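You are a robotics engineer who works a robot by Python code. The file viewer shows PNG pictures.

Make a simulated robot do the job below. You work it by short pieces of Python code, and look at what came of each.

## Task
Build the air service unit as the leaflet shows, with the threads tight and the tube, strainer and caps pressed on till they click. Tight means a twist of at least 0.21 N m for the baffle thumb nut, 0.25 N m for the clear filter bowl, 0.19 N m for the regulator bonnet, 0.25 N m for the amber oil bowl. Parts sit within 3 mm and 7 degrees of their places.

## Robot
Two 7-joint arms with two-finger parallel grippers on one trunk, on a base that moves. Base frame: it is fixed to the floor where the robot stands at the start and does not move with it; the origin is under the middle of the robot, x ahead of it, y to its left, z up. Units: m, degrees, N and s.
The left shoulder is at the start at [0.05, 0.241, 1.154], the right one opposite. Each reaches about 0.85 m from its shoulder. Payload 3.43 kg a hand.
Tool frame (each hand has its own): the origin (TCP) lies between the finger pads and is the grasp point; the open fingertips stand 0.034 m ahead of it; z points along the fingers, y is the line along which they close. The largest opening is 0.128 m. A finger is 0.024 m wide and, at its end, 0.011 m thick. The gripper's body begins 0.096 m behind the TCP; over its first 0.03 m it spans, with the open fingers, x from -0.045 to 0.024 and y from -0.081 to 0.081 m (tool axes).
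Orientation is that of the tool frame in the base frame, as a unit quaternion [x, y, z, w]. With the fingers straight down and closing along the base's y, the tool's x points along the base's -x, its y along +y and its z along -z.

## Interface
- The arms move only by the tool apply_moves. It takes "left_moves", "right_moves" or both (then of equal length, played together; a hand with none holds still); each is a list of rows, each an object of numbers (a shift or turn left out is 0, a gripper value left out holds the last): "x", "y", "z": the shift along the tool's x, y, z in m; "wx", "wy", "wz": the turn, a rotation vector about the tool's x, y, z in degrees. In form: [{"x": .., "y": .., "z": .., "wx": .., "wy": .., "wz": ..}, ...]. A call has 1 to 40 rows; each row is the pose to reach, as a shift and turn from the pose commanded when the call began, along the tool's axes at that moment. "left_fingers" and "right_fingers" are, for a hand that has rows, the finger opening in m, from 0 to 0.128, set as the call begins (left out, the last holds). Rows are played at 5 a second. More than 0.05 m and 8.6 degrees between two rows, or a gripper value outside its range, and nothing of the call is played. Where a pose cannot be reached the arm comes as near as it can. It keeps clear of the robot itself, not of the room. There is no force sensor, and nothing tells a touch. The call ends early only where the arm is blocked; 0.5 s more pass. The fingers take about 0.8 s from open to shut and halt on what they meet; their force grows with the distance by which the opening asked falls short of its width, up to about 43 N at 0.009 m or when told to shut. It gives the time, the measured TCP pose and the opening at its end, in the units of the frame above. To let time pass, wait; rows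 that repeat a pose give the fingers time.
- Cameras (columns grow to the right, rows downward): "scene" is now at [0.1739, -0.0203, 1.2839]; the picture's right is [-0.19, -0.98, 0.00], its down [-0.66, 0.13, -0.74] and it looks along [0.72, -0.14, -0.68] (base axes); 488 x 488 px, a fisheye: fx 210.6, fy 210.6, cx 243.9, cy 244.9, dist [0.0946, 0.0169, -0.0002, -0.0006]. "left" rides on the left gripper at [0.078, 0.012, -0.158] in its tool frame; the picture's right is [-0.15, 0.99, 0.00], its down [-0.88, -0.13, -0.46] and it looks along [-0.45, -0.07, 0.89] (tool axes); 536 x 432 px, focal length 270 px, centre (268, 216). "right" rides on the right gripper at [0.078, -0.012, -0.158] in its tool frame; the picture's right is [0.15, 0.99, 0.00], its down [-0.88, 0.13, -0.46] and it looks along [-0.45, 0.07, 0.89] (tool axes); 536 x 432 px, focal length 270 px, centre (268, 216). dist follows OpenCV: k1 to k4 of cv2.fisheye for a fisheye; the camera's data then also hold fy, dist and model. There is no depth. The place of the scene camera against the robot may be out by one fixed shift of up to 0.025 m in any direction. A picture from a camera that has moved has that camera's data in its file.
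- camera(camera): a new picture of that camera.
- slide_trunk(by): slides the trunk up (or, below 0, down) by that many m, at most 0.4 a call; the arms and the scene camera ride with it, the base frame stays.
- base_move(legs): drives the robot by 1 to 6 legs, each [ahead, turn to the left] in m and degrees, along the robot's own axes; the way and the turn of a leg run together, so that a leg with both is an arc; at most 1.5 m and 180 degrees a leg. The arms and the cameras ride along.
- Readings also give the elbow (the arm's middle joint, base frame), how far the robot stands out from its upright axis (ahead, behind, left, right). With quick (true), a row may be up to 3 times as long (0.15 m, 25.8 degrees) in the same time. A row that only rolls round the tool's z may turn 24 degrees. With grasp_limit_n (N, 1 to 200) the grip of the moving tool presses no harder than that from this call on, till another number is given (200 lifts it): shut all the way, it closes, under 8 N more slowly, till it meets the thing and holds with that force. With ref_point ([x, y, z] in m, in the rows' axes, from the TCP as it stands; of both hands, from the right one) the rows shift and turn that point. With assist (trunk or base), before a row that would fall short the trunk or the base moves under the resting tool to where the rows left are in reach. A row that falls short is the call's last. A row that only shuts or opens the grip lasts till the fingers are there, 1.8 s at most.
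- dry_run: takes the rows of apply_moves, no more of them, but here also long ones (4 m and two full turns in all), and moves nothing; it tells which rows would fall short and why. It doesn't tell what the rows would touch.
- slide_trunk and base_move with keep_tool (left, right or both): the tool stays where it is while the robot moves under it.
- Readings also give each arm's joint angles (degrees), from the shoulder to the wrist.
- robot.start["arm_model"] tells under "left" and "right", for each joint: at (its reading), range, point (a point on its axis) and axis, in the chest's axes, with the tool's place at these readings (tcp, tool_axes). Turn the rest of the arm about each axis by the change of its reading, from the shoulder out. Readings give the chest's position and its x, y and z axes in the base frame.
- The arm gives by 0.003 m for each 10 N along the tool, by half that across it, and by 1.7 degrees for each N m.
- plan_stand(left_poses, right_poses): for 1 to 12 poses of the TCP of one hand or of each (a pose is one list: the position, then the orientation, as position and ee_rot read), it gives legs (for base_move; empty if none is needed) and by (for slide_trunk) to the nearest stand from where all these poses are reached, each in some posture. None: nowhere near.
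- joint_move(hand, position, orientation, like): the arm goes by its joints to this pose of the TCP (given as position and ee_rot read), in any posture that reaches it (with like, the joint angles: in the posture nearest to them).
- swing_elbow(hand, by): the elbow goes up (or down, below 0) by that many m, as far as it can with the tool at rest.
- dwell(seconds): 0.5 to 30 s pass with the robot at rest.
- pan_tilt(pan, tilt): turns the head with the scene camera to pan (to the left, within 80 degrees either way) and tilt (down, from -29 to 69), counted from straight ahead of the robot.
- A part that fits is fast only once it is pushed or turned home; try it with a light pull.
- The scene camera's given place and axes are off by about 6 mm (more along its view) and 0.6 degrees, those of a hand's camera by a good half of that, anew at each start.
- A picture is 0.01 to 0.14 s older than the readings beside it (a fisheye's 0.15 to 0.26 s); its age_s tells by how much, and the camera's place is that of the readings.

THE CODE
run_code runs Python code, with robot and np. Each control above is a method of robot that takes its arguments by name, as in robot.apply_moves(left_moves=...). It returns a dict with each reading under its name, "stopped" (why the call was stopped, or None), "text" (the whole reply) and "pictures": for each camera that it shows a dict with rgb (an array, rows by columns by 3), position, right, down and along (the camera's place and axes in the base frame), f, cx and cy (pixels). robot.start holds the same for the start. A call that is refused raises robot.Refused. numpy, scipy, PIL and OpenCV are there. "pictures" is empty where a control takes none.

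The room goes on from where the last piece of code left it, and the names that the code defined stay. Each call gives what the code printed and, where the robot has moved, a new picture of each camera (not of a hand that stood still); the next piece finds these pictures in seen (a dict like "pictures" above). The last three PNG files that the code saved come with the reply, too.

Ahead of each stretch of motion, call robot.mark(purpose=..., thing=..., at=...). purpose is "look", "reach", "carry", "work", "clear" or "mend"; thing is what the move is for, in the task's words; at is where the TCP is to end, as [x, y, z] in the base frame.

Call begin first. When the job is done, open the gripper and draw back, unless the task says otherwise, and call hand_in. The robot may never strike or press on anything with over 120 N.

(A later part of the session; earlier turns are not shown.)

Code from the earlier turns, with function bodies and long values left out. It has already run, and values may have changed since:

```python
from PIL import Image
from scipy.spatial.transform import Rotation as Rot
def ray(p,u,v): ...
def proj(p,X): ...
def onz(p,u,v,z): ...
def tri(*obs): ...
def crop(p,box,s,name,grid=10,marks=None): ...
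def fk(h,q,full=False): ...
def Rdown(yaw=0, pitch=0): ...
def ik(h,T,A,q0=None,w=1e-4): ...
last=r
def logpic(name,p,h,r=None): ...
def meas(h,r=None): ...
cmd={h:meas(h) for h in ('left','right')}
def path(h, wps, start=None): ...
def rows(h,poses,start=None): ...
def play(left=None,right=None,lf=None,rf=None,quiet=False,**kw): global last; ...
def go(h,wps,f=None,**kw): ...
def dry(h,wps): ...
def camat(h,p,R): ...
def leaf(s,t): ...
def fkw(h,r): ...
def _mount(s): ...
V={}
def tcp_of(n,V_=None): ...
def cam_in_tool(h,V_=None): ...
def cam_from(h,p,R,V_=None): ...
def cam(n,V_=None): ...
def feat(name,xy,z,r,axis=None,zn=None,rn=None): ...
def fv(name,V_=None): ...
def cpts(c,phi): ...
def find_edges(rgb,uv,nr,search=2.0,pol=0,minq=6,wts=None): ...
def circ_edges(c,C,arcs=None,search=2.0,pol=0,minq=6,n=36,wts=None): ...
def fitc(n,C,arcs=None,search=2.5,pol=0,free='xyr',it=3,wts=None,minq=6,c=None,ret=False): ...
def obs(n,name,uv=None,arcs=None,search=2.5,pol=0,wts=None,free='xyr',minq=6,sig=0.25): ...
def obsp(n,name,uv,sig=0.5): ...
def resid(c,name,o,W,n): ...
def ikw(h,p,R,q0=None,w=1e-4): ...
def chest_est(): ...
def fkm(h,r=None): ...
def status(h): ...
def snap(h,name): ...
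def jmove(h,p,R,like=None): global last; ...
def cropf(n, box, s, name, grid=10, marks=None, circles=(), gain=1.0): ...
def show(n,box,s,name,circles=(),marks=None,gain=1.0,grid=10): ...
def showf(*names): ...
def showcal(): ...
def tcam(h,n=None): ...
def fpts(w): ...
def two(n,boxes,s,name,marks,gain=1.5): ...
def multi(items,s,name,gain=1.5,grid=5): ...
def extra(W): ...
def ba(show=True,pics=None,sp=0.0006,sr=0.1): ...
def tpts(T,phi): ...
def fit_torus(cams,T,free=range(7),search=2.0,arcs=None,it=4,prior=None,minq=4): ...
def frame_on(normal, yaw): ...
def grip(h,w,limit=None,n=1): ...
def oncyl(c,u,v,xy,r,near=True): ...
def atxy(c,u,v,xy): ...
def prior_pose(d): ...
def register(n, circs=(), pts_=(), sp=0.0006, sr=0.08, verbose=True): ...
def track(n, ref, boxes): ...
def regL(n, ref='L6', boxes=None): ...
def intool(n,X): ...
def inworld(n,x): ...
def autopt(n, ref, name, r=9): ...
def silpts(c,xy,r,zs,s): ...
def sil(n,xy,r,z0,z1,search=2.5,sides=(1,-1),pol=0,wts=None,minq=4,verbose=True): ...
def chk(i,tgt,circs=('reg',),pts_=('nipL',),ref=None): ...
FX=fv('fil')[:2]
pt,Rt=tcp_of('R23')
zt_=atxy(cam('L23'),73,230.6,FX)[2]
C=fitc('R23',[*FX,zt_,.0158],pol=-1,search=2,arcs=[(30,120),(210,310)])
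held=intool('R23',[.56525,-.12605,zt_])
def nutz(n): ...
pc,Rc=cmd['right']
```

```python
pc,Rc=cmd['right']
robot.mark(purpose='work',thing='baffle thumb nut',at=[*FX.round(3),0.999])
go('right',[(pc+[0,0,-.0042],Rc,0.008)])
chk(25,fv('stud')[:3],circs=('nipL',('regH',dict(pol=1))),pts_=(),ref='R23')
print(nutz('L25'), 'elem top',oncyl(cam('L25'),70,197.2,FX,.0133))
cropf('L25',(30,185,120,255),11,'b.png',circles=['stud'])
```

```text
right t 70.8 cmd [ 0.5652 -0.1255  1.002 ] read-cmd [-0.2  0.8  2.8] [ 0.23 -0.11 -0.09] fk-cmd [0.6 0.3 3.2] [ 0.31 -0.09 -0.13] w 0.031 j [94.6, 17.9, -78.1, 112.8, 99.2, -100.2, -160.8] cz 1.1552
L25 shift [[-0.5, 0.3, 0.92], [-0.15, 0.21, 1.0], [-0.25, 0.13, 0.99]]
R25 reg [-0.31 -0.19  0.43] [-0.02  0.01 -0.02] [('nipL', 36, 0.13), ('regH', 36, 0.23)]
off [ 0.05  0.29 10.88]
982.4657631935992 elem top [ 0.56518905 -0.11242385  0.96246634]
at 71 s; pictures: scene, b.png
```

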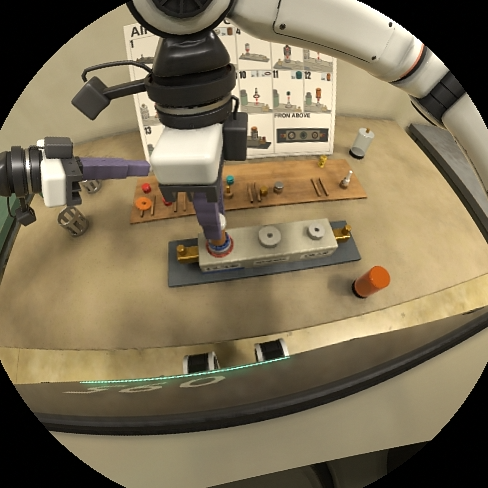

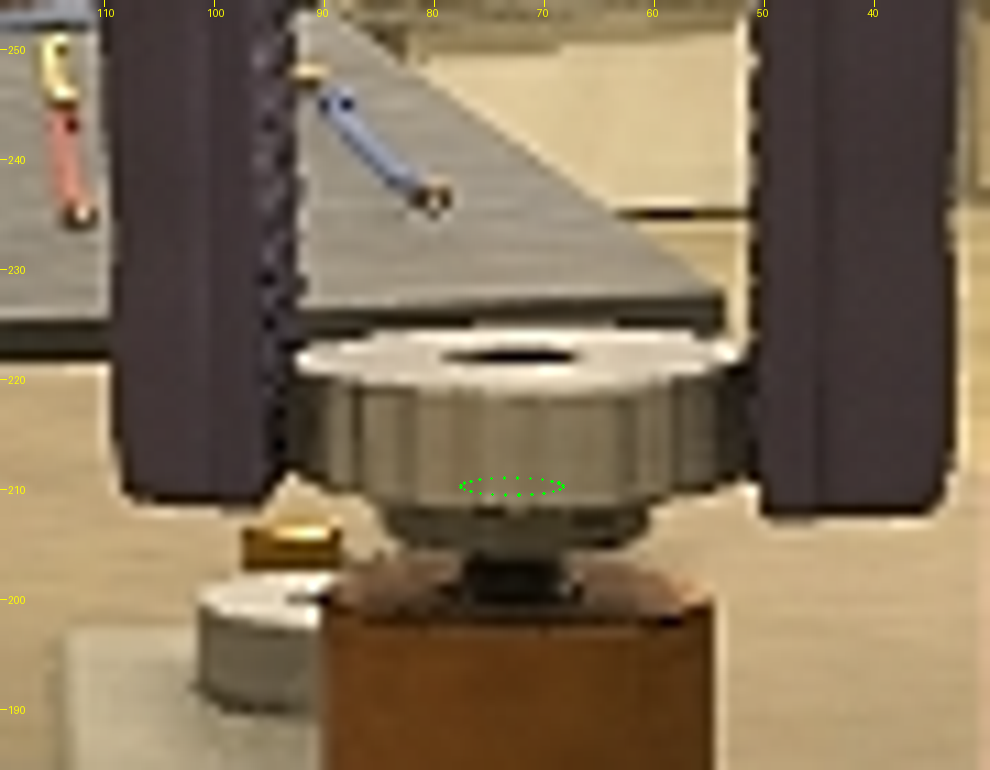

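```python
def turn(h,ang,dz=0.0,step=20,axis=None,**kw):
    # clockwise from above by ang degrees about the vertical through axis, sinking by dz
    p0,R0=cmd[h];a=np.array([*axis[:2],0.]) if axis is not None else np.array([p0[0],p0[1],0.])
    n=max(1,int(np.ceil(abs(ang)/step)));s=np.arange(1,n+1)/n
    if n>=4:
        w=np.ones(n+1);w[0]=w[-1]=0.5;s=np.cumsum(w)/w.sum()
    ps=[]
    for t in s:
        D=Rot.from_euler('z',-ang*t,degrees=True);ps.append((a+D.apply(p0-a)-[0,0,dz*t],D*R0))
    return play(**{h:ps},**kw)
try: turn('right',180,0.001)
except robot.Refused as e:
    print('refused',e);turn('right',180,0)
snap('right','R26');snap('left','L26');regL('L26');print(nutz('L26'))
cropf('L26',(30,185,120,255),11,'b.png',circles=['stud'])
show('R26',(235,165,305,235),8,'a.png');show('R25',(235,165,305,235),8,'c.png')
```

```text
right t 73.2 cmd [ 0.5652 -0.1255  1.001 ] read-cmd [ 0.3 -0.2  3.2] [ 0.06 -0.25  0.14] fk-cmd [ 0.2 -0.5  5. ] [ 0.1  -0.22  0.13] w 0.031 j [106.5, 19.1, -89.6, 112.9, 106.4, -89.2, 16.5] cz 1.1544
L26 shift [[-0.07, 0.15, 0.91], [0.12, 0.09, 1.0], [-0.02, 0.08, 1.0]]
981.7727675782128
at 73 s; pictures: scene, right, b.png, a.png, c.png
```

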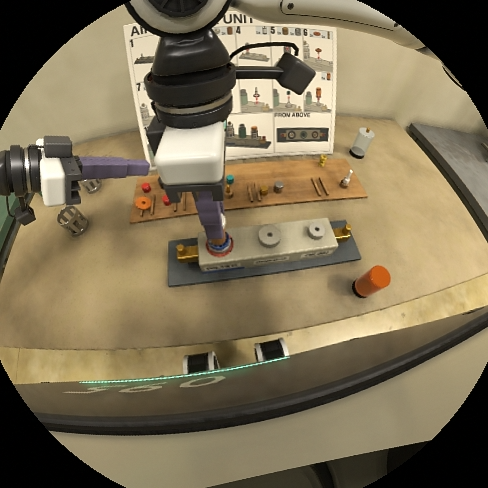

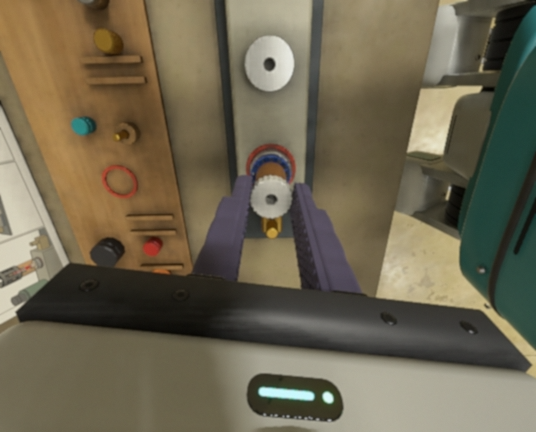

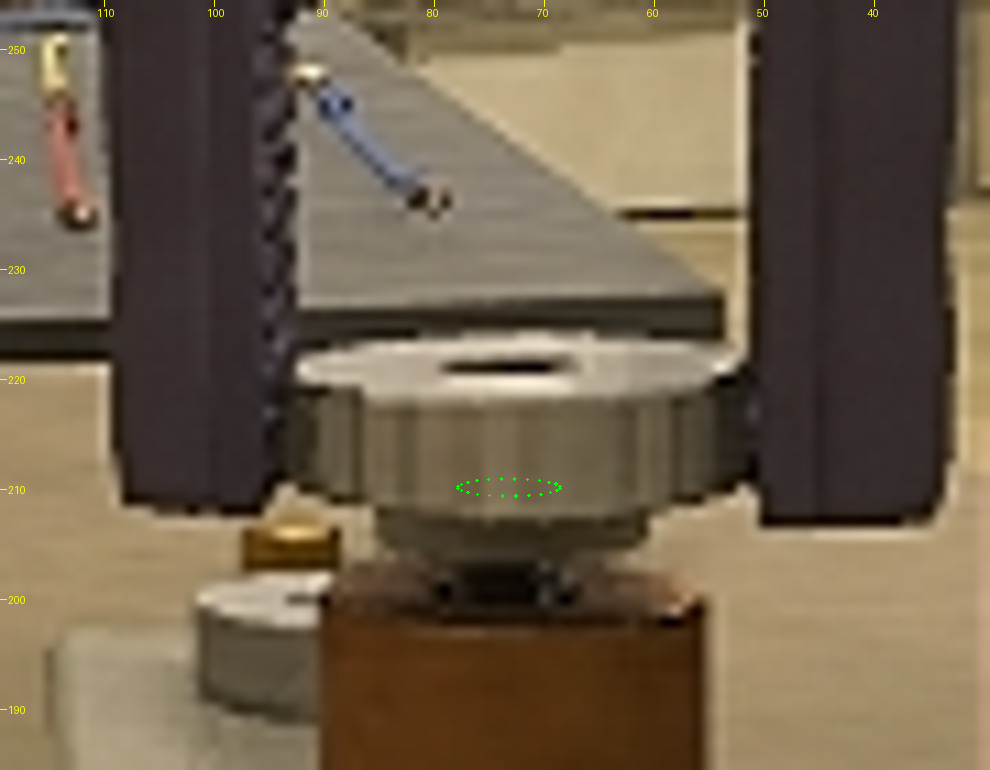

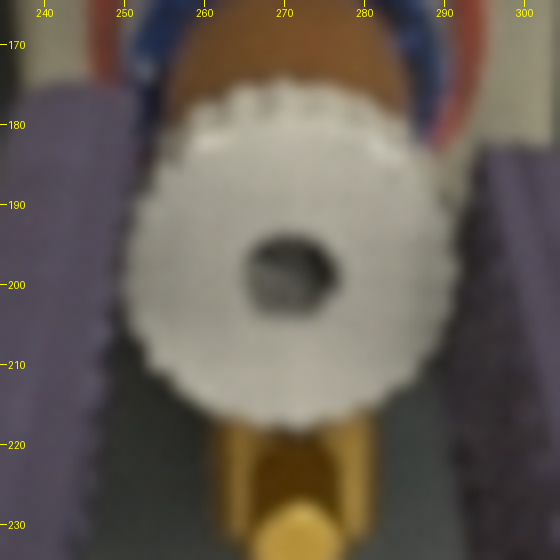

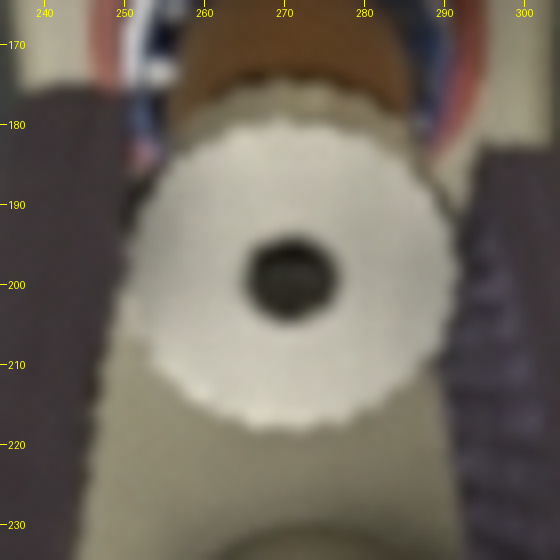

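```python
turn('right',150,0.0003)
snap('right','R27');snap('left','L27');regL('L27');print(nutz('L27'))
cropf('L27',(30,185,120,255),11,'b.png',circles=['stud'])
```

```text
right t 75.3 cmd [ 0.5652 -0.1255  1.0007] read-cmd [0.4 1.3 2.8] [-0.03  0.16  0.23] fk-cmd [1.  0.7 2.5] [0.04 0.12 0.21] w 0.031 j [122.8, 16.7, -105.8, 112.3, 118.0, -74.3, 159.9] cz 1.152
L27 shift [[0.22, -0.16, 0.91], [0.35, -0.17, 1.0], [0.07, 0.0, 1.0]]
981.2249869103536
at 75 s; pictures: scene, right, b.png
```

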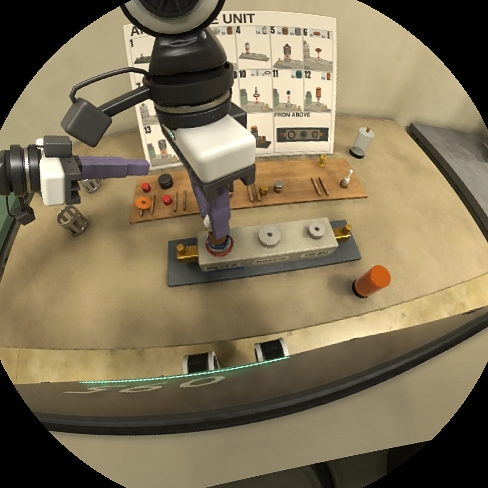

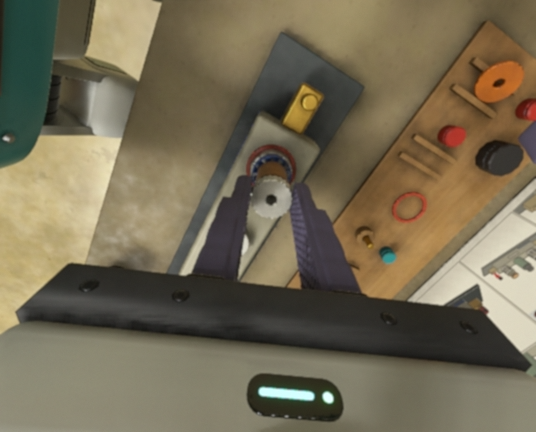

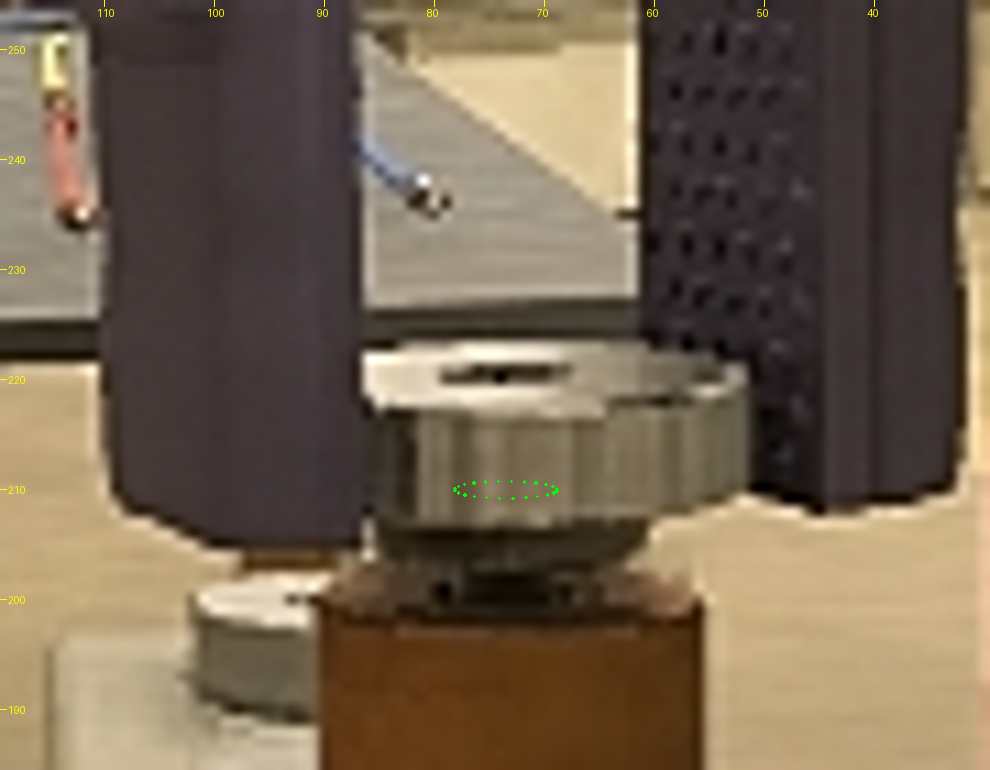

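```python
def rewind(h,ang,wopen,limit,z=None,axis=None):
    p0,R0=cmd[h]
    if z is not None: play(**{h:[(np.array([p0[0],p0[1],z]),R0)],('lf' if h=='left' else 'rf'):wopen},quiet=True,grasp_limit_n=200);
    else: grip(h,wopen,200)
    if last[h+'_width']<wopen-0.003: grip(h,wopen)
    turn(h,-ang,0,step=23.5,axis=axis)
    grip(h,0.0,limit)
rewind('right',330,0.040,20,z=1.003)
turn('right',330,0.0016)
snap('right','R28');snap('left','L28');regL('L28');print(nutz('L28'))
cropf('L28',(30,185,120,255),11,'b.png',circles=['stud'])
```

```text
right t 79.7 cmd [ 0.5652 -0.1255  1.003 ] read-cmd [-1.   1.3 -1.4] [-0.   -0.    0.07] fk-cmd [-0.2  0.9 -2.9] [-0.08 -0.03  0.14] w 0.0403 j [94.9, 17.6, -78.8, 112.7, 99.3, -99.9, -160.9] cz 1.1524
right t 81.0 cmd [ 0.5652 -0.1255  1.003 ] read-cmd [-0.8 -0.2 -1. ] [ 0.07 -0.09  0.07] fk-cmd [-0.3  0.9 -2.9] [-0.08 -0.15  0.12] w 0.0293 j [94.9, 17.6, -78.8, 112.8, 99.2, -99.9, -160.8] cz 1.1524
right t 85.0 cmd [ 0.5652 -0.1255  1.0014] read-cmd [ 0.5  0.4 -1.5] [-0.03  0.16 -0.18] fk-cmd [-0.2  0.4 -2.5] [ 0.08  0.16 -0.15] w 0.0292 j [121.6, 16.9, -105.3, 112.8, 116.8, -74.5, 161.1] cz 1.1522
L28 shift [[-0.6, 0.16, 0.9], [-0.15, 0.24, 1.0], [-0.27, 0.06, 0.99]]
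979.9081548147037
at 85 s; pictures: scene, right, b.png
```

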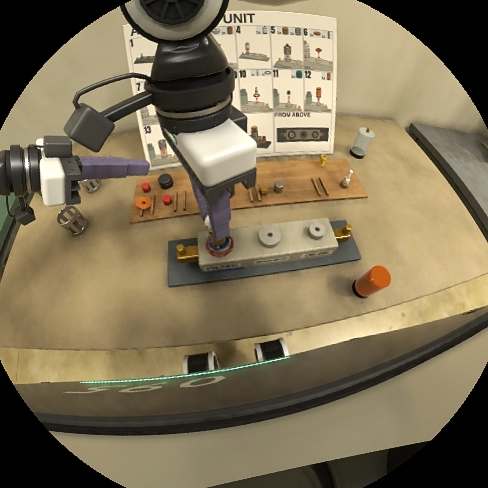

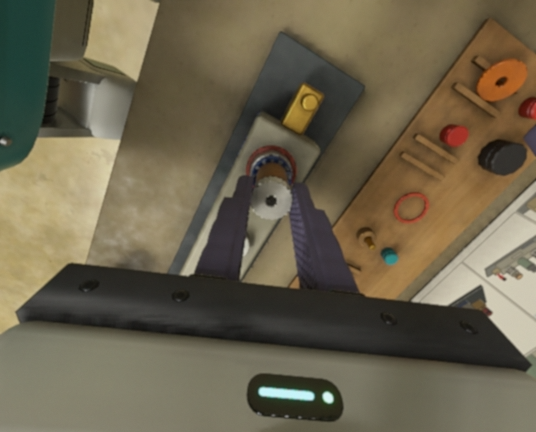

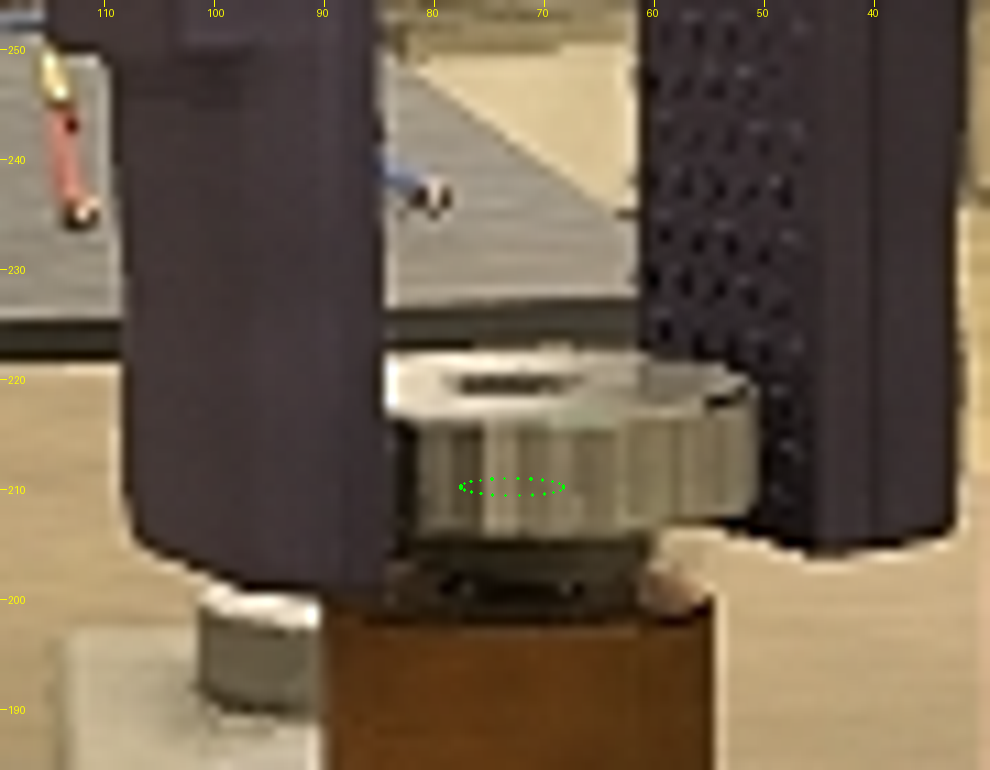

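```python
rewind('right',330,0.040,20,z=1.002)
turn('right',330,0.0014)
snap('right','R29');snap('left','L29');regL('L29');print(nutz('L29'))
cropf('L29',(30,185,120,255),11,'b.png',circles=['stud'])
```

```text
right t 89.4 cmd [ 0.5652 -0.1255  1.002 ] read-cmd [ 0.7  0.3 -0.5] [-0.18 -0.14  0.23] fk-cmd [ 0.3  0.4 -0.6] [-0.14 -0.02  0.39] w 0.0402 j [94.4, 17.6, -78.6, 112.7, 98.9, -100.2, -161.2] cz 1.155
right t 90.5 cmd [ 0.5652 -0.1255  1.002 ] read-cmd [ 0.6  0.3 -0.5] [-0.09 -0.07 -0.09] fk-cmd [ 0.3  0.4 -0.7] [-0.14 -0.02 -0.11] w 0.0306 j [94.4, 17.6, -78.6, 112.7, 98.9, -100.2, -160.7] cz 1.1548
right t 94.5 cmd [ 0.5652 -0.1255  1.0006] read-cmd [ 1.  -0.1  0.4] [ 0.03 -0.16 -0.18] fk-cmd [ 0.3 -0.1 -0.2] [ 0.04 -0.05 -0.05] w 0.0306 j [121.4, 17.0, -105.1, 112.9, 116.4, -74.7, 161.2] cz 1.1539
L29 shift [[-0.47, -0.11, 0.91], [-0.13, -0.05, 1.0], [-0.3, -0.03, 0.99]]
979.1364879829956
at 95 s; pictures: scene, b.png
```

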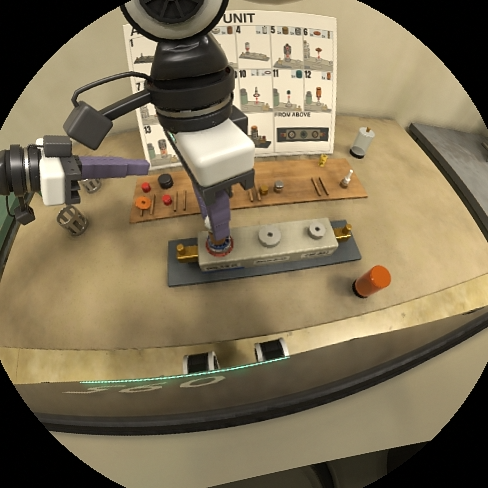

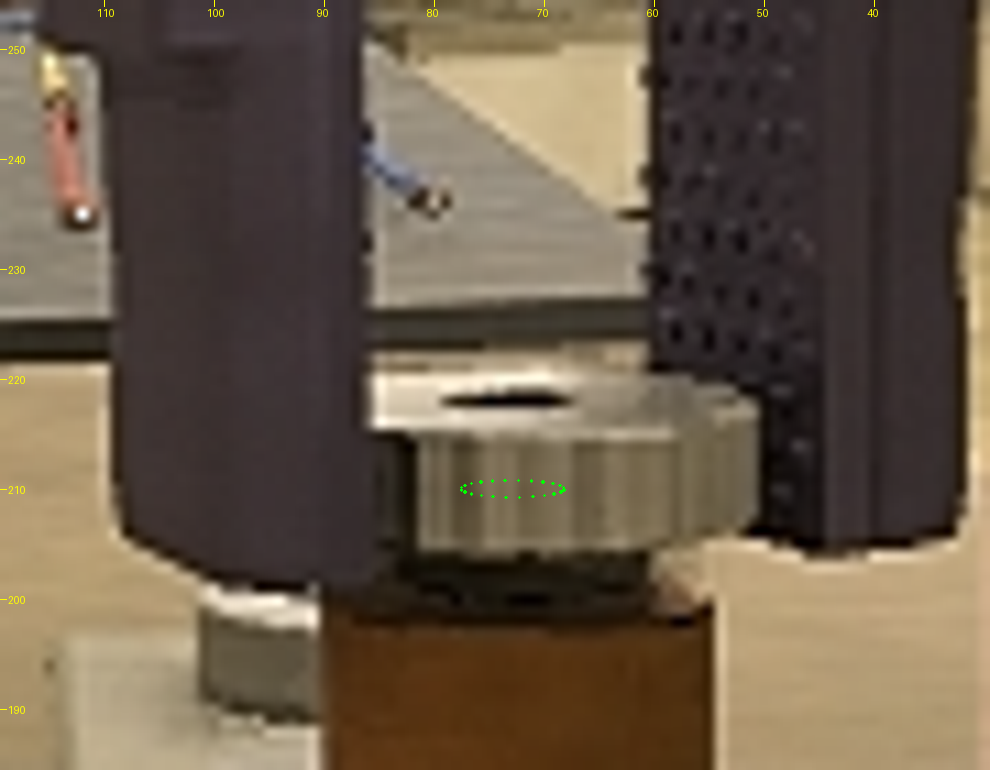

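```python
rewind('right',330,0.040,20,z=1.0008)
turn('right',330,0.0012)
snap('right','R30');snap('left','L30');regL('L30');print(nutz('L30'))
cropf('L30',(30,185,120,255),11,'b.png',circles=['stud'],gain=1.4)
```

```text
right t 99.0 cmd [ 0.5652 -0.1255  1.0008] read-cmd [ 0.3  0.2 -1.2] [0.09 0.07 0.23] fk-cmd [0.4 0.8 0.5] [0.12 0.05 0.27] w 0.0394 j [94.7, 17.7, -78.4, 112.6, 99.3, -100.1, -161.2] cz 1.1522
right t 100.4 cmd [ 0.5652 -0.1255  1.0008] read-cmd [ 0.4  0.  -1.2] [ 0.16 -0.02 -0.02] fk-cmd [0.3 0.8 0.4] [ 0.12 -0.07  0.05] w 0.0311 j [94.7, 17.7, -78.4, 112.7, 99.2, -100.1, -160.9] cz 1.1522
right t 104.4 cmd [ 0.5652 -0.1255  0.9996] read-cmd [ 0.   1.1 -0.9] [ 0.    0.   -0.18] fk-cmd [ 0.1  0.5 -1.2] [-0.1   0.01 -0.09] w 0.0311 j [120.3, 17.0, -104.2, 112.8, 115.6, -75.6, 161.8] cz 1.153
L30 shift [[-0.37, -0.16, 0.91], [0.03, -0.11, 1.0], [-0.38, -0.02, 0.99]]
977.7221062850613
at 104 s; pictures: scene, b.png
```

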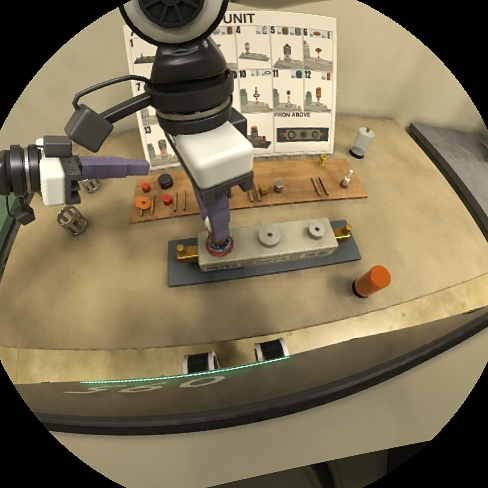

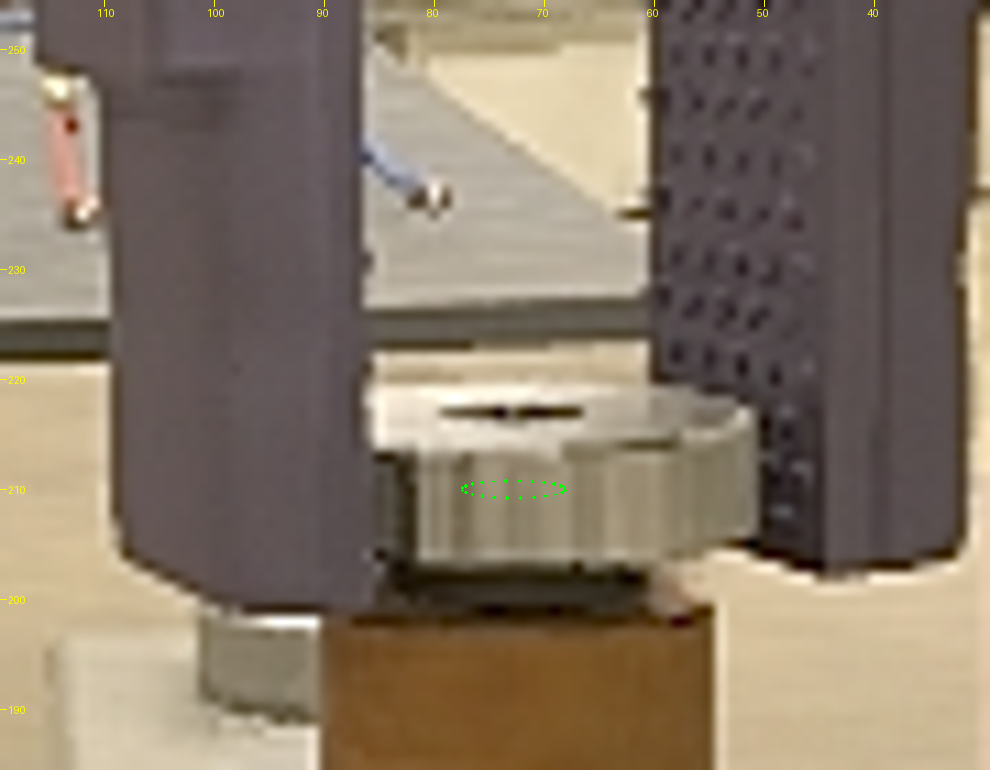

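```python
def lag(h):
    pf,Rf_=fkm(h);pm,Rm=meas(h);Rc=cmd[h][1]
    return float(((Rf_*Rc.inv()).as_rotvec(degrees=True)[2]+(Rm*Rc.inv()).as_rotvec(degrees=True)[2])/2)
rewind('right',330,0.040,20,z=0.9998)
tot=0
for a in (90,40,40,40,40,40,40):
    ok=turn('right',a,a/360*0.00125);tot+=a;lg=lag('right');print(tot,'lag',round(lg,2))
    if not ok or lg>0.45: break
snap('right','R31');snap('left','L31');regL('L31');print(nutz('L31'))
cropf('L31',(30,185,120,255),11,'b.png',circles=['stud'],gain=1.4)
```

```text
right t 109.0 cmd [ 0.5652 -0.1255  0.9998] read-cmd [ 0.2 -1.  -0.4] [-0.16  0.02  0.07] fk-cmd [0.3 0.1 0.7] [-0.07 -0.05  0.03] w 0.04 j [94.2, 17.6, -78.0, 112.7, 98.9, -100.7, -160.8] cz 1.152
right t 110.1 cmd [ 0.5652 -0.1255  0.9998] read-cmd [ 0.3 -1.1 -0.4] [-0.16  0.02  0.14] fk-cmd [0.3 0.1 0.7] [-0.07 -0.05  0.13] w 0.0292 j [94.2, 17.6, -78.0, 112.7, 98.9, -100.7, -160.9] cz 1.152
right t 111.8 cmd [ 0.5652 -0.1255  0.9995] read-cmd [ 0.2  0.3 -0.4] [-0.13 -0.1  -0.29] fk-cmd [-0.6  0.1  0.9] [-0.07 -0.12 -0.2 ] w 0.029 j [99.4, 18.4, -83.1, 112.9, 102.0, -95.6, -71.3] cz 1.152
90 lag -0.25
right t 112.7 cmd [ 0.5652 -0.1255  0.9993] read-cmd [ 0.5  0.5 -0.3] [-0.05 -0.1   0.56] fk-cmd [0.2 0.4 0.5] [ 0.15 -0.    0.45] w 0.029 j [102.0, 18.8, -85.8, 112.8, 103.6, -92.8, -32.8] cz 1.152
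130 lag 0.51
L31 shift [[-1.0, 0.51, 0.93], [-0.28, 0.64, 1.0], [-0.5, 0.23, 0.98]]
978.0872987320614
at 113 s; pictures: scene, right, b.png
```

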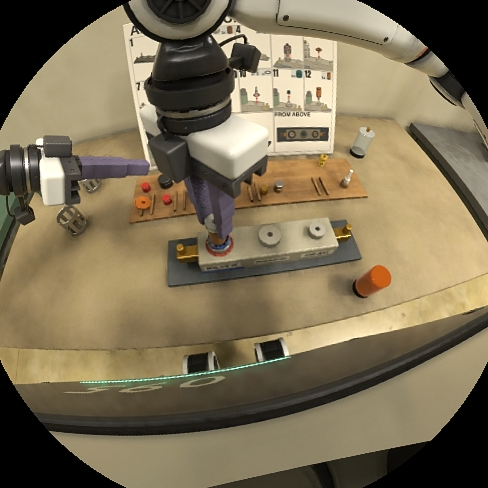

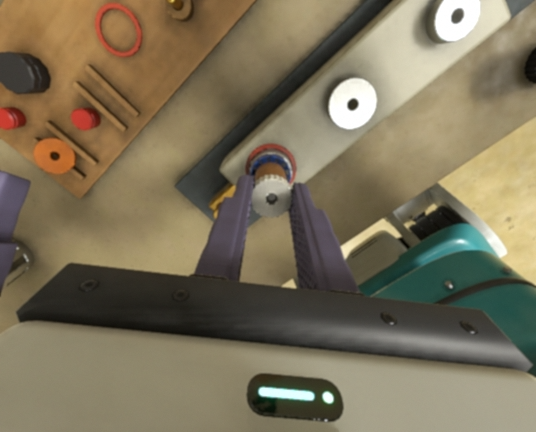

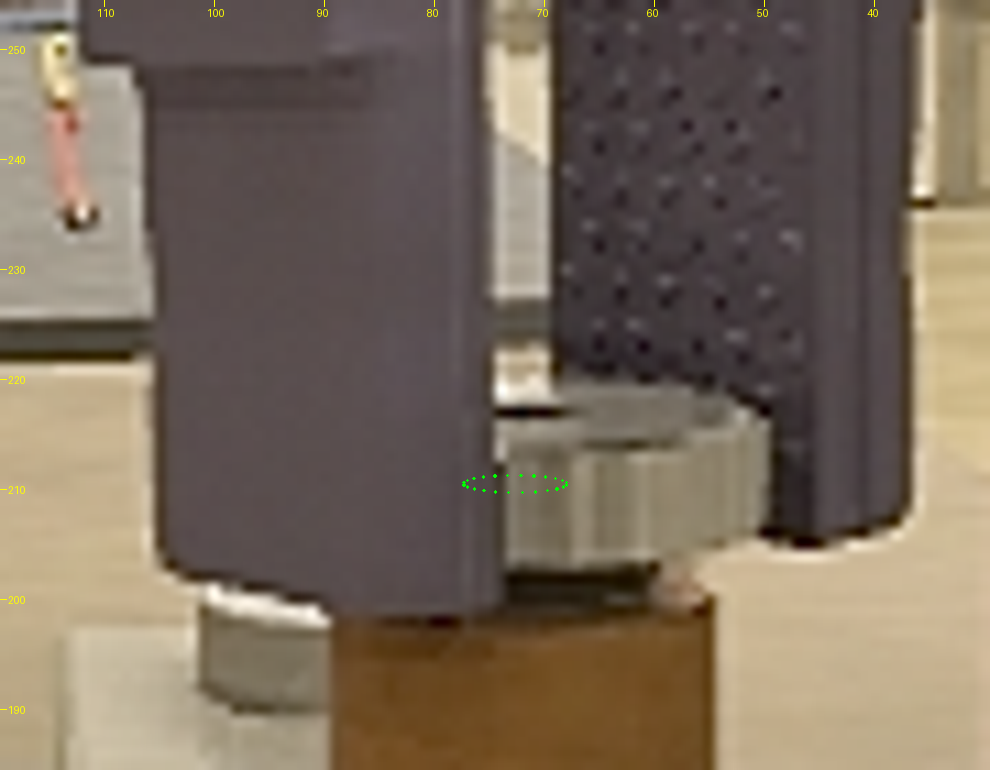

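```python
for a in (8,8):
    ok=turn('right',a,0);tot+=a;lg=lag('right');print(tot,'lag',round(lg,2))
    if not ok or lg>1.0: break
snap('right','R32')
def pair(names,box,s,name,gain=1.0,flip=False):
    ims=[]
    for n in names:
        (cropf(n,box,s,name,gain=gain) if flip else show(n,box,s,name,gain=gain));ims.append(Image.open(name).copy())
    im=Image.new('RGB',(sum(i.width for i in ims),ims[0].height))
    for k,i in enumerate(ims): im.paste(i,(k*i.width,0))
    im.save(name)
pair(['R31','R32'],(240,168,302,225),12,'a.png')
```

```text
right t 113.2 cmd [ 0.5652 -0.1255  0.9993] read-cmd [ 0.5  0.5 -0.3] [0.16 0.04 0.82] fk-cmd [0.4 0.5 0.5] [0.27 0.03 0.8 ] w 0.029 j [102.3, 18.9, -86.1, 112.8, 103.8, -92.4, -25.3] cz 1.152
138 lag 0.81
right t 113.7 cmd [ 0.5652 -0.1255  0.9993] read-cmd [ 0.2 -0.2  0.1] [ 0.41 -0.    1.1 ] fk-cmd [ 0.5 -0.3 -0.1] [ 0.29 -0.03  1.03] w 0.0293 j [102.6, 19.1, -86.5, 113.0, 103.9, -92.0, -17.6] cz 1.152
146 lag 1.06
at 114 s; pictures: scene, right, a.png
```

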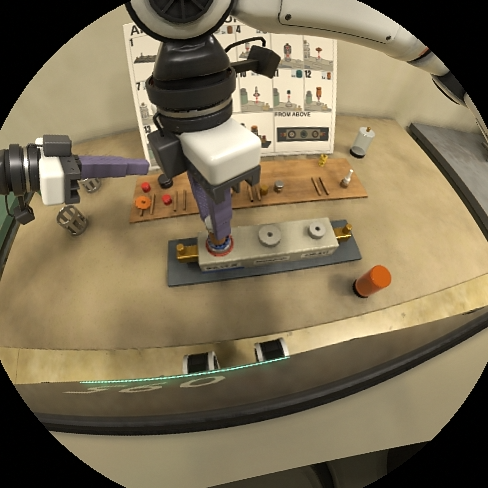

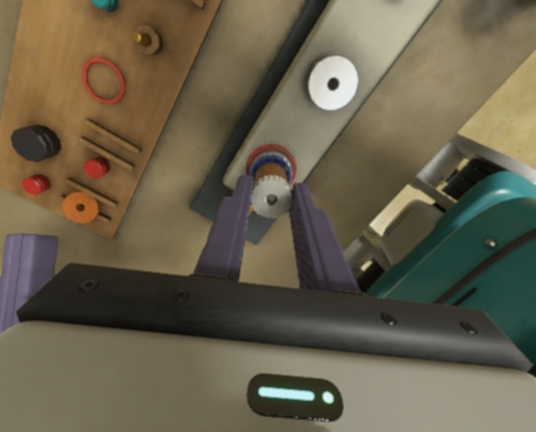

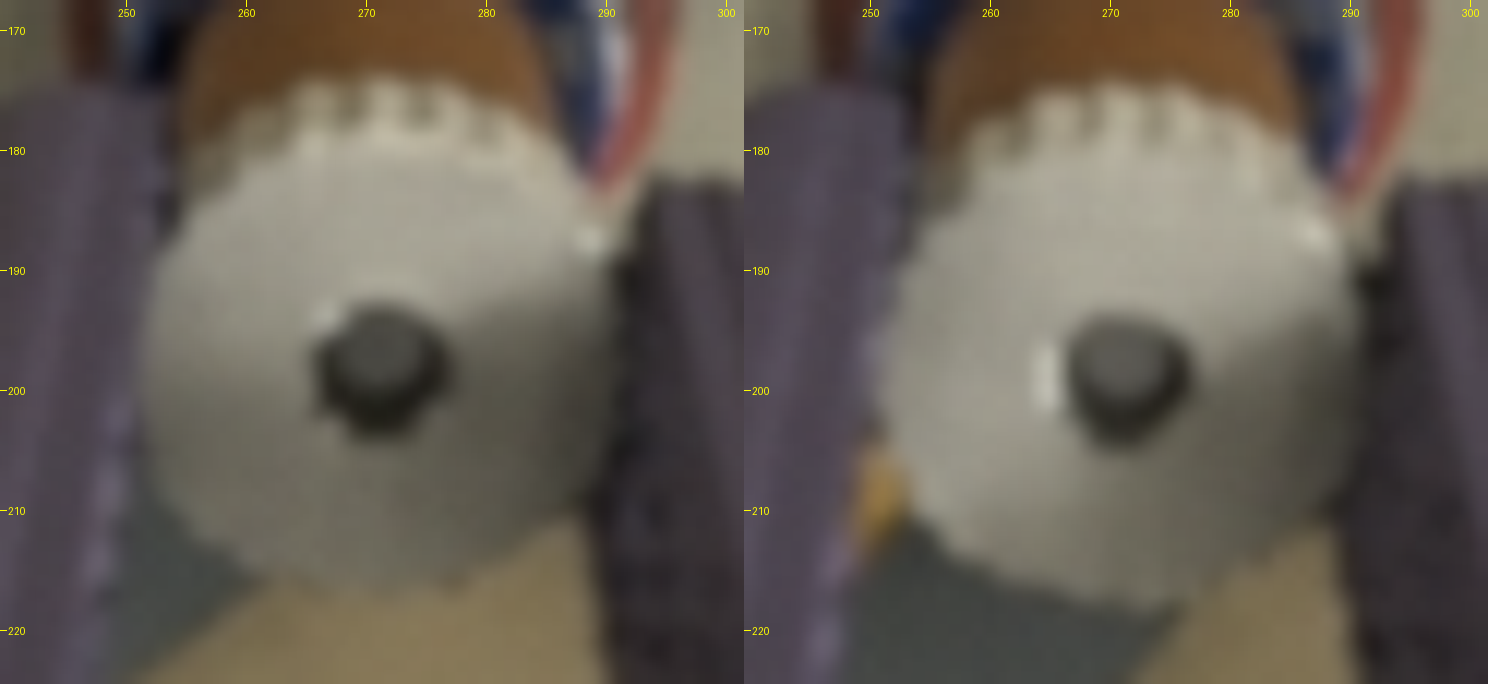

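```python
show('R9',(0,165,160,290),8,'a.png',gain=1.1)
show('L1',(0,235,70,300),12,'b.png')
cropf('L6',(200,188,240,238),16,'c.png',grid=5)
```

```text
at 114 s; pictures: a.png, b.png, c.png
```

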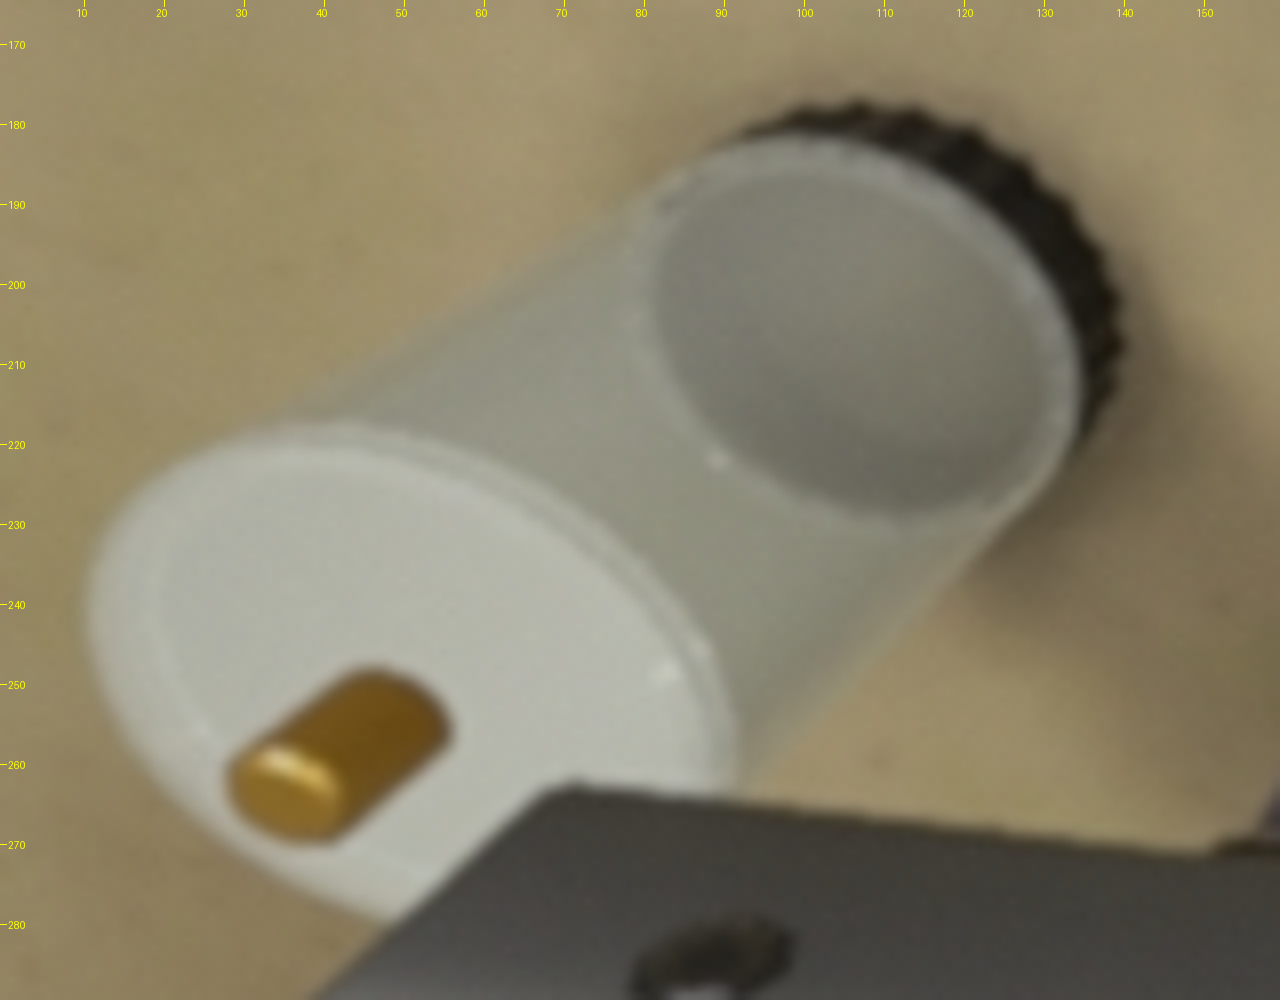

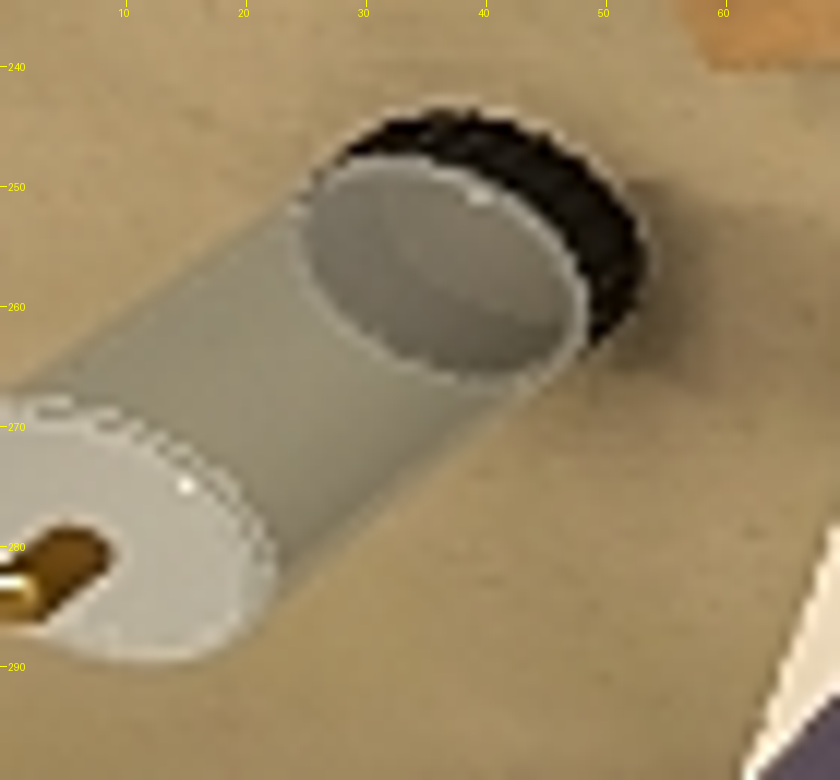

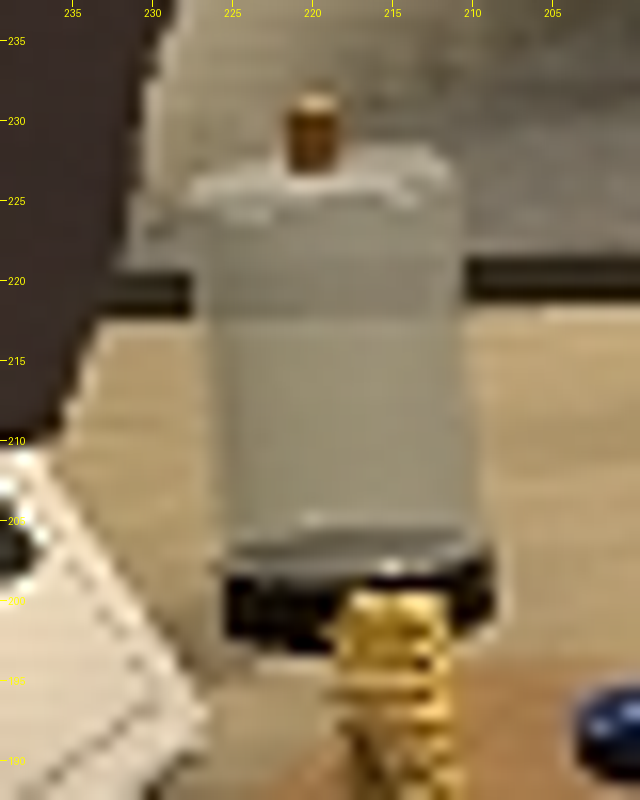

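```python
X,e=tri((cam('R9'),35,264),(cam('L6'),219.9,231.2));print('drain top',X,e)
print('bowl top',tri((cam('R9'),49,254.3),(cam('L6'),219.7,226.9),(cam('L1'),5.5,280.8)))
print('collar top',tri((cam('R9'),106.5,206.5),(cam('L6'),217,203.3),(cam('L1'),36.3,256.8)))
CB=X.copy()
print(fitc('R9',[*X[:2],0.93,0.025],pol=-1,arcs=[(160,330)],search=4,free='zr')*1000)
print(fitc('R9',[*X[:2],0.853,0.025],pol=1,arcs=[(90,200)],search=4,free='zr')*1000)
print([atxy(cam('L6'),u,212,X[:2]) for u in (226.3,210)])
for yaw,pitch in [(60,0),(100,0),(0,10),(160,-10),(150,-12)]:
    q,e,a=ikw('right',[*X[:2],0.93],Rdown(yaw,pitch),[90,50,-90,40,90,-90,-yaw],w=1e-5);print(yaw,pitch,q.round(0),round(e,4),round(a,1))
```

```text
drain top [ 0.8478 -0.5819  0.9469] [0.0001, 0.0001]
bowl top (array([ 0.849 , -0.5821,  0.9349]), [0.0004, 0.0007, 0.0009])
collar top (array([ 0.8474, -0.5813,  0.864 ]), [0.0004, 0.0006, 0.0009])
[ 847.8        -581.9         931.00541946   24.44148482]
[ 847.8        -581.9         853.83111318   24.88702547]
[array([ 0.87012075, -0.57403205,  0.89252484]), array([ 0.82566026, -0.58826131,  0.88832233])]
60 0 [ 91.  27. -90.   8.  90. -91. -79.] 0.0003 0.1
100 0 [  91.   27.  -90.    8.   90.  -91. -119.] 0.0003 0.1
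0 10 [ 90.  48. -88.  48.  89. -81.   0.] 0.0 0.0
160 -10 [  91.   48.  -90.   49.   86.  -82. -157.] 0.0 0.0
150 -12 [  91.   49.  -91.   53.   83.  -81. -144.] 0.0 0.0
at 114 s; pictures: none, as the robot has not moved
```

```python
pc,Rc=cmd['right']
for dx in (0,0.008,0.016):
    g=np.array([CB[0]-dx,CB[1],0.93]);print(dx)
    dry('right',[([*pc[:2],1.04],Rc),([0.80,-0.56,1.02],Rdown(110)),(g+[-0.005,0,0.05],Rdown(110)),(g,Rdown(110))])
print([onz(cam('R6'),u,v,0.8535).round(4) for u,v in ((408,20),(404,130),(398,280))])
sc=seen['scene']
print(proj(sc,[fv('reg')[:3],fv('oil')[:3],fv('strain')[:3],fv('cap1')[:3],fv('tube')[:3],CB]).round(1))
crop(sc,(130,110,390,270),5,'a.png',10,marks=list(proj(sc,[fv('reg')[:3],fv('oil')[:3],fv('strain')[:3],fv('cap1')[:3],fv('tube')[:3],CB])))
show('R6',(380,0,536,300),3,'b.png',grid=20)
```

```text
0
every row is in reach
0.008
every row is in reach
0.016
every row is in reach
[array([ 0.4052, -0.2272,  0.8535]), array([ 0.4071, -0.12  ,  0.8535]), array([0.4119, 0.108 , 0.8535])]
[[275.8 233. ]
 [320.5 227.4]
 [235.5 177.7]
 [174.3 198.2]
 [352.4 171.5]
 [369.4 129.3]]
at 114 s; pictures: scene, a.png, b.png
```

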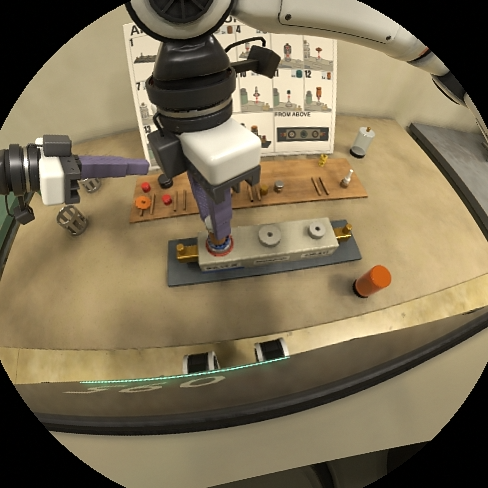

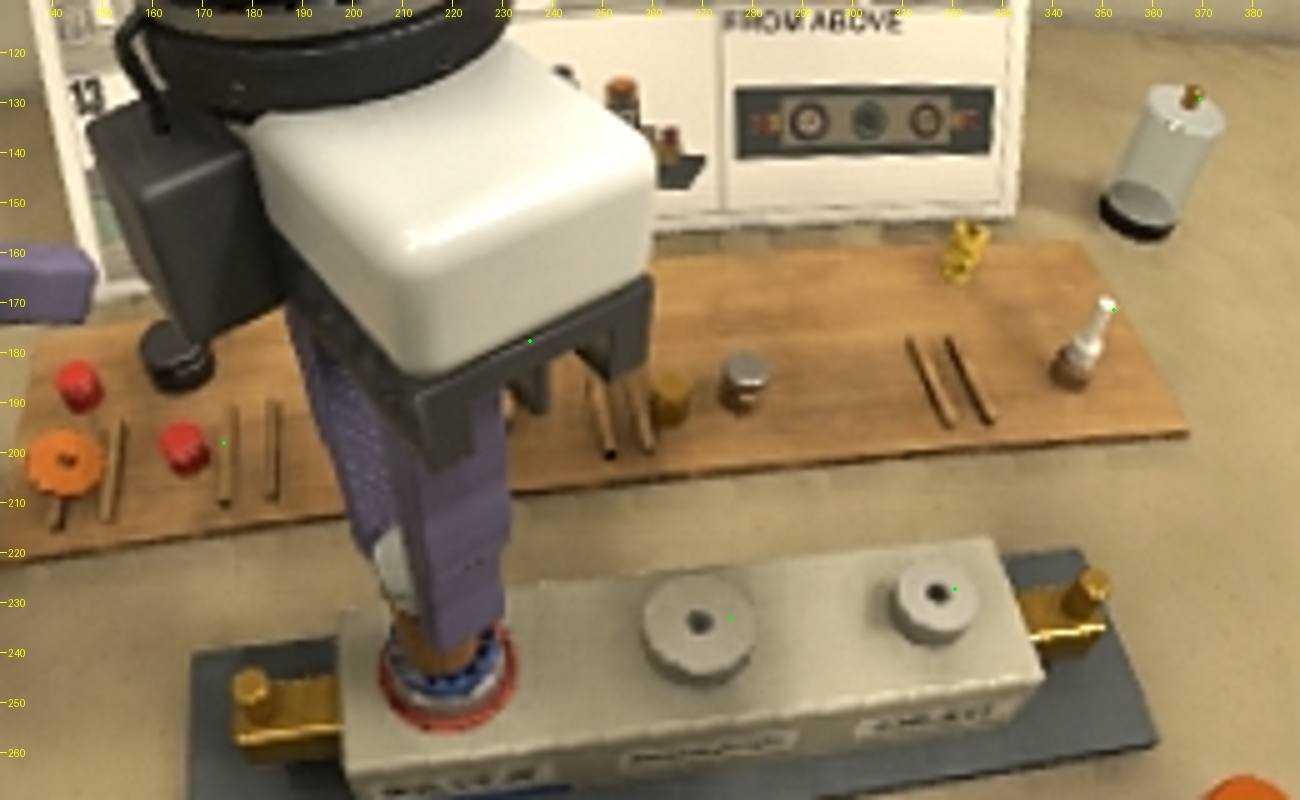

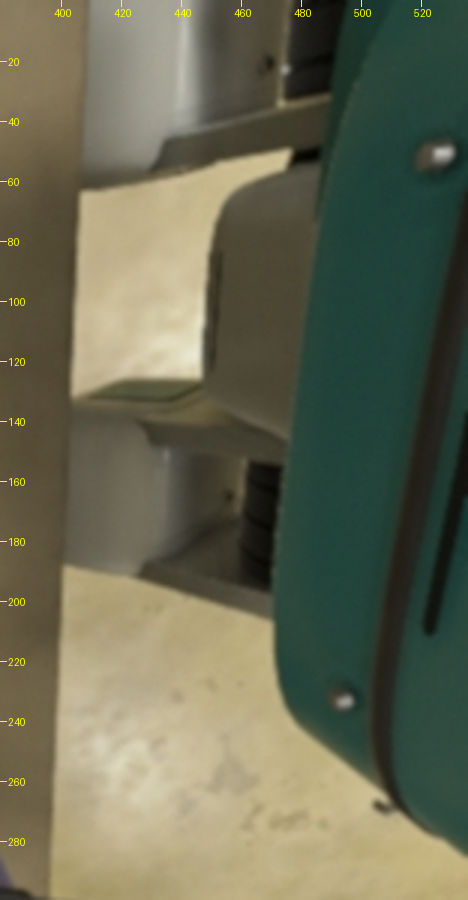

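```python
robot.mark(purpose='clear',thing='baffle thumb nut',at=[*FX.round(3),1.04])
grip('right',0.064,200);print('lag after release',lag('right'))
pc,Rc=cmd['right'];Rb=Rdown(115)
robot.mark(purpose='reach',thing='clear filter bowl',at=[*CB[:2].round(3),0.935])
go('right',[([*pc[:2],1.04],Rc,0.12),([0.80,-0.545,1.025],Rb),([CB[0]-.006,CB[1]+.002,0.995],Rb,0.15),([CB[0]-.002,CB[1]+.001,0.975],Rb,0.08)])
snap('right','R33');snap('left','L33');regL('L33')
show('R33',(205,120,335,250),8,'a.png',circles=[[*CB,.004],[*CB[:2],.935,.024],[*CB[:2],.864,.024]])
cropf('L33',(15,120,125,230),8,'c.png')
```

```text
right t 114.4 cmd [ 0.5652 -0.1255  0.9993] read-cmd [ 0.4 -2.1  1.7] [-0.16 -0.03  0.17] fk-cmd [ 0.1 -0.5  1.5] [-0.13  0.05  0.14] w 0.0633 j [102.9, 18.8, -86.5, 112.7, 104.3, -92.4, -16.7] cz 1.1521
lag after release 0.15932884571424352
right t 118.7 cmd [ 0.8458 -0.5809  0.975 ] read-cmd [-1.6  2.1  2. ] [ 0.13 -0.22 -0.09] fk-cmd [-1.1  1.8  1.4] [ 0.   -0.06 -0.15] w 0.0633 j [97.0, 26.6, -102.0, 7.5, 99.6, -95.0, -133.3] cz 1.1517
L33 shift [[-0.46, 0.01, 0.97], [0.01, 0.26, 0.99], [-0.26, 0.06, 0.99]]
at 119 s; pictures: scene, right, a.png, c.png
```

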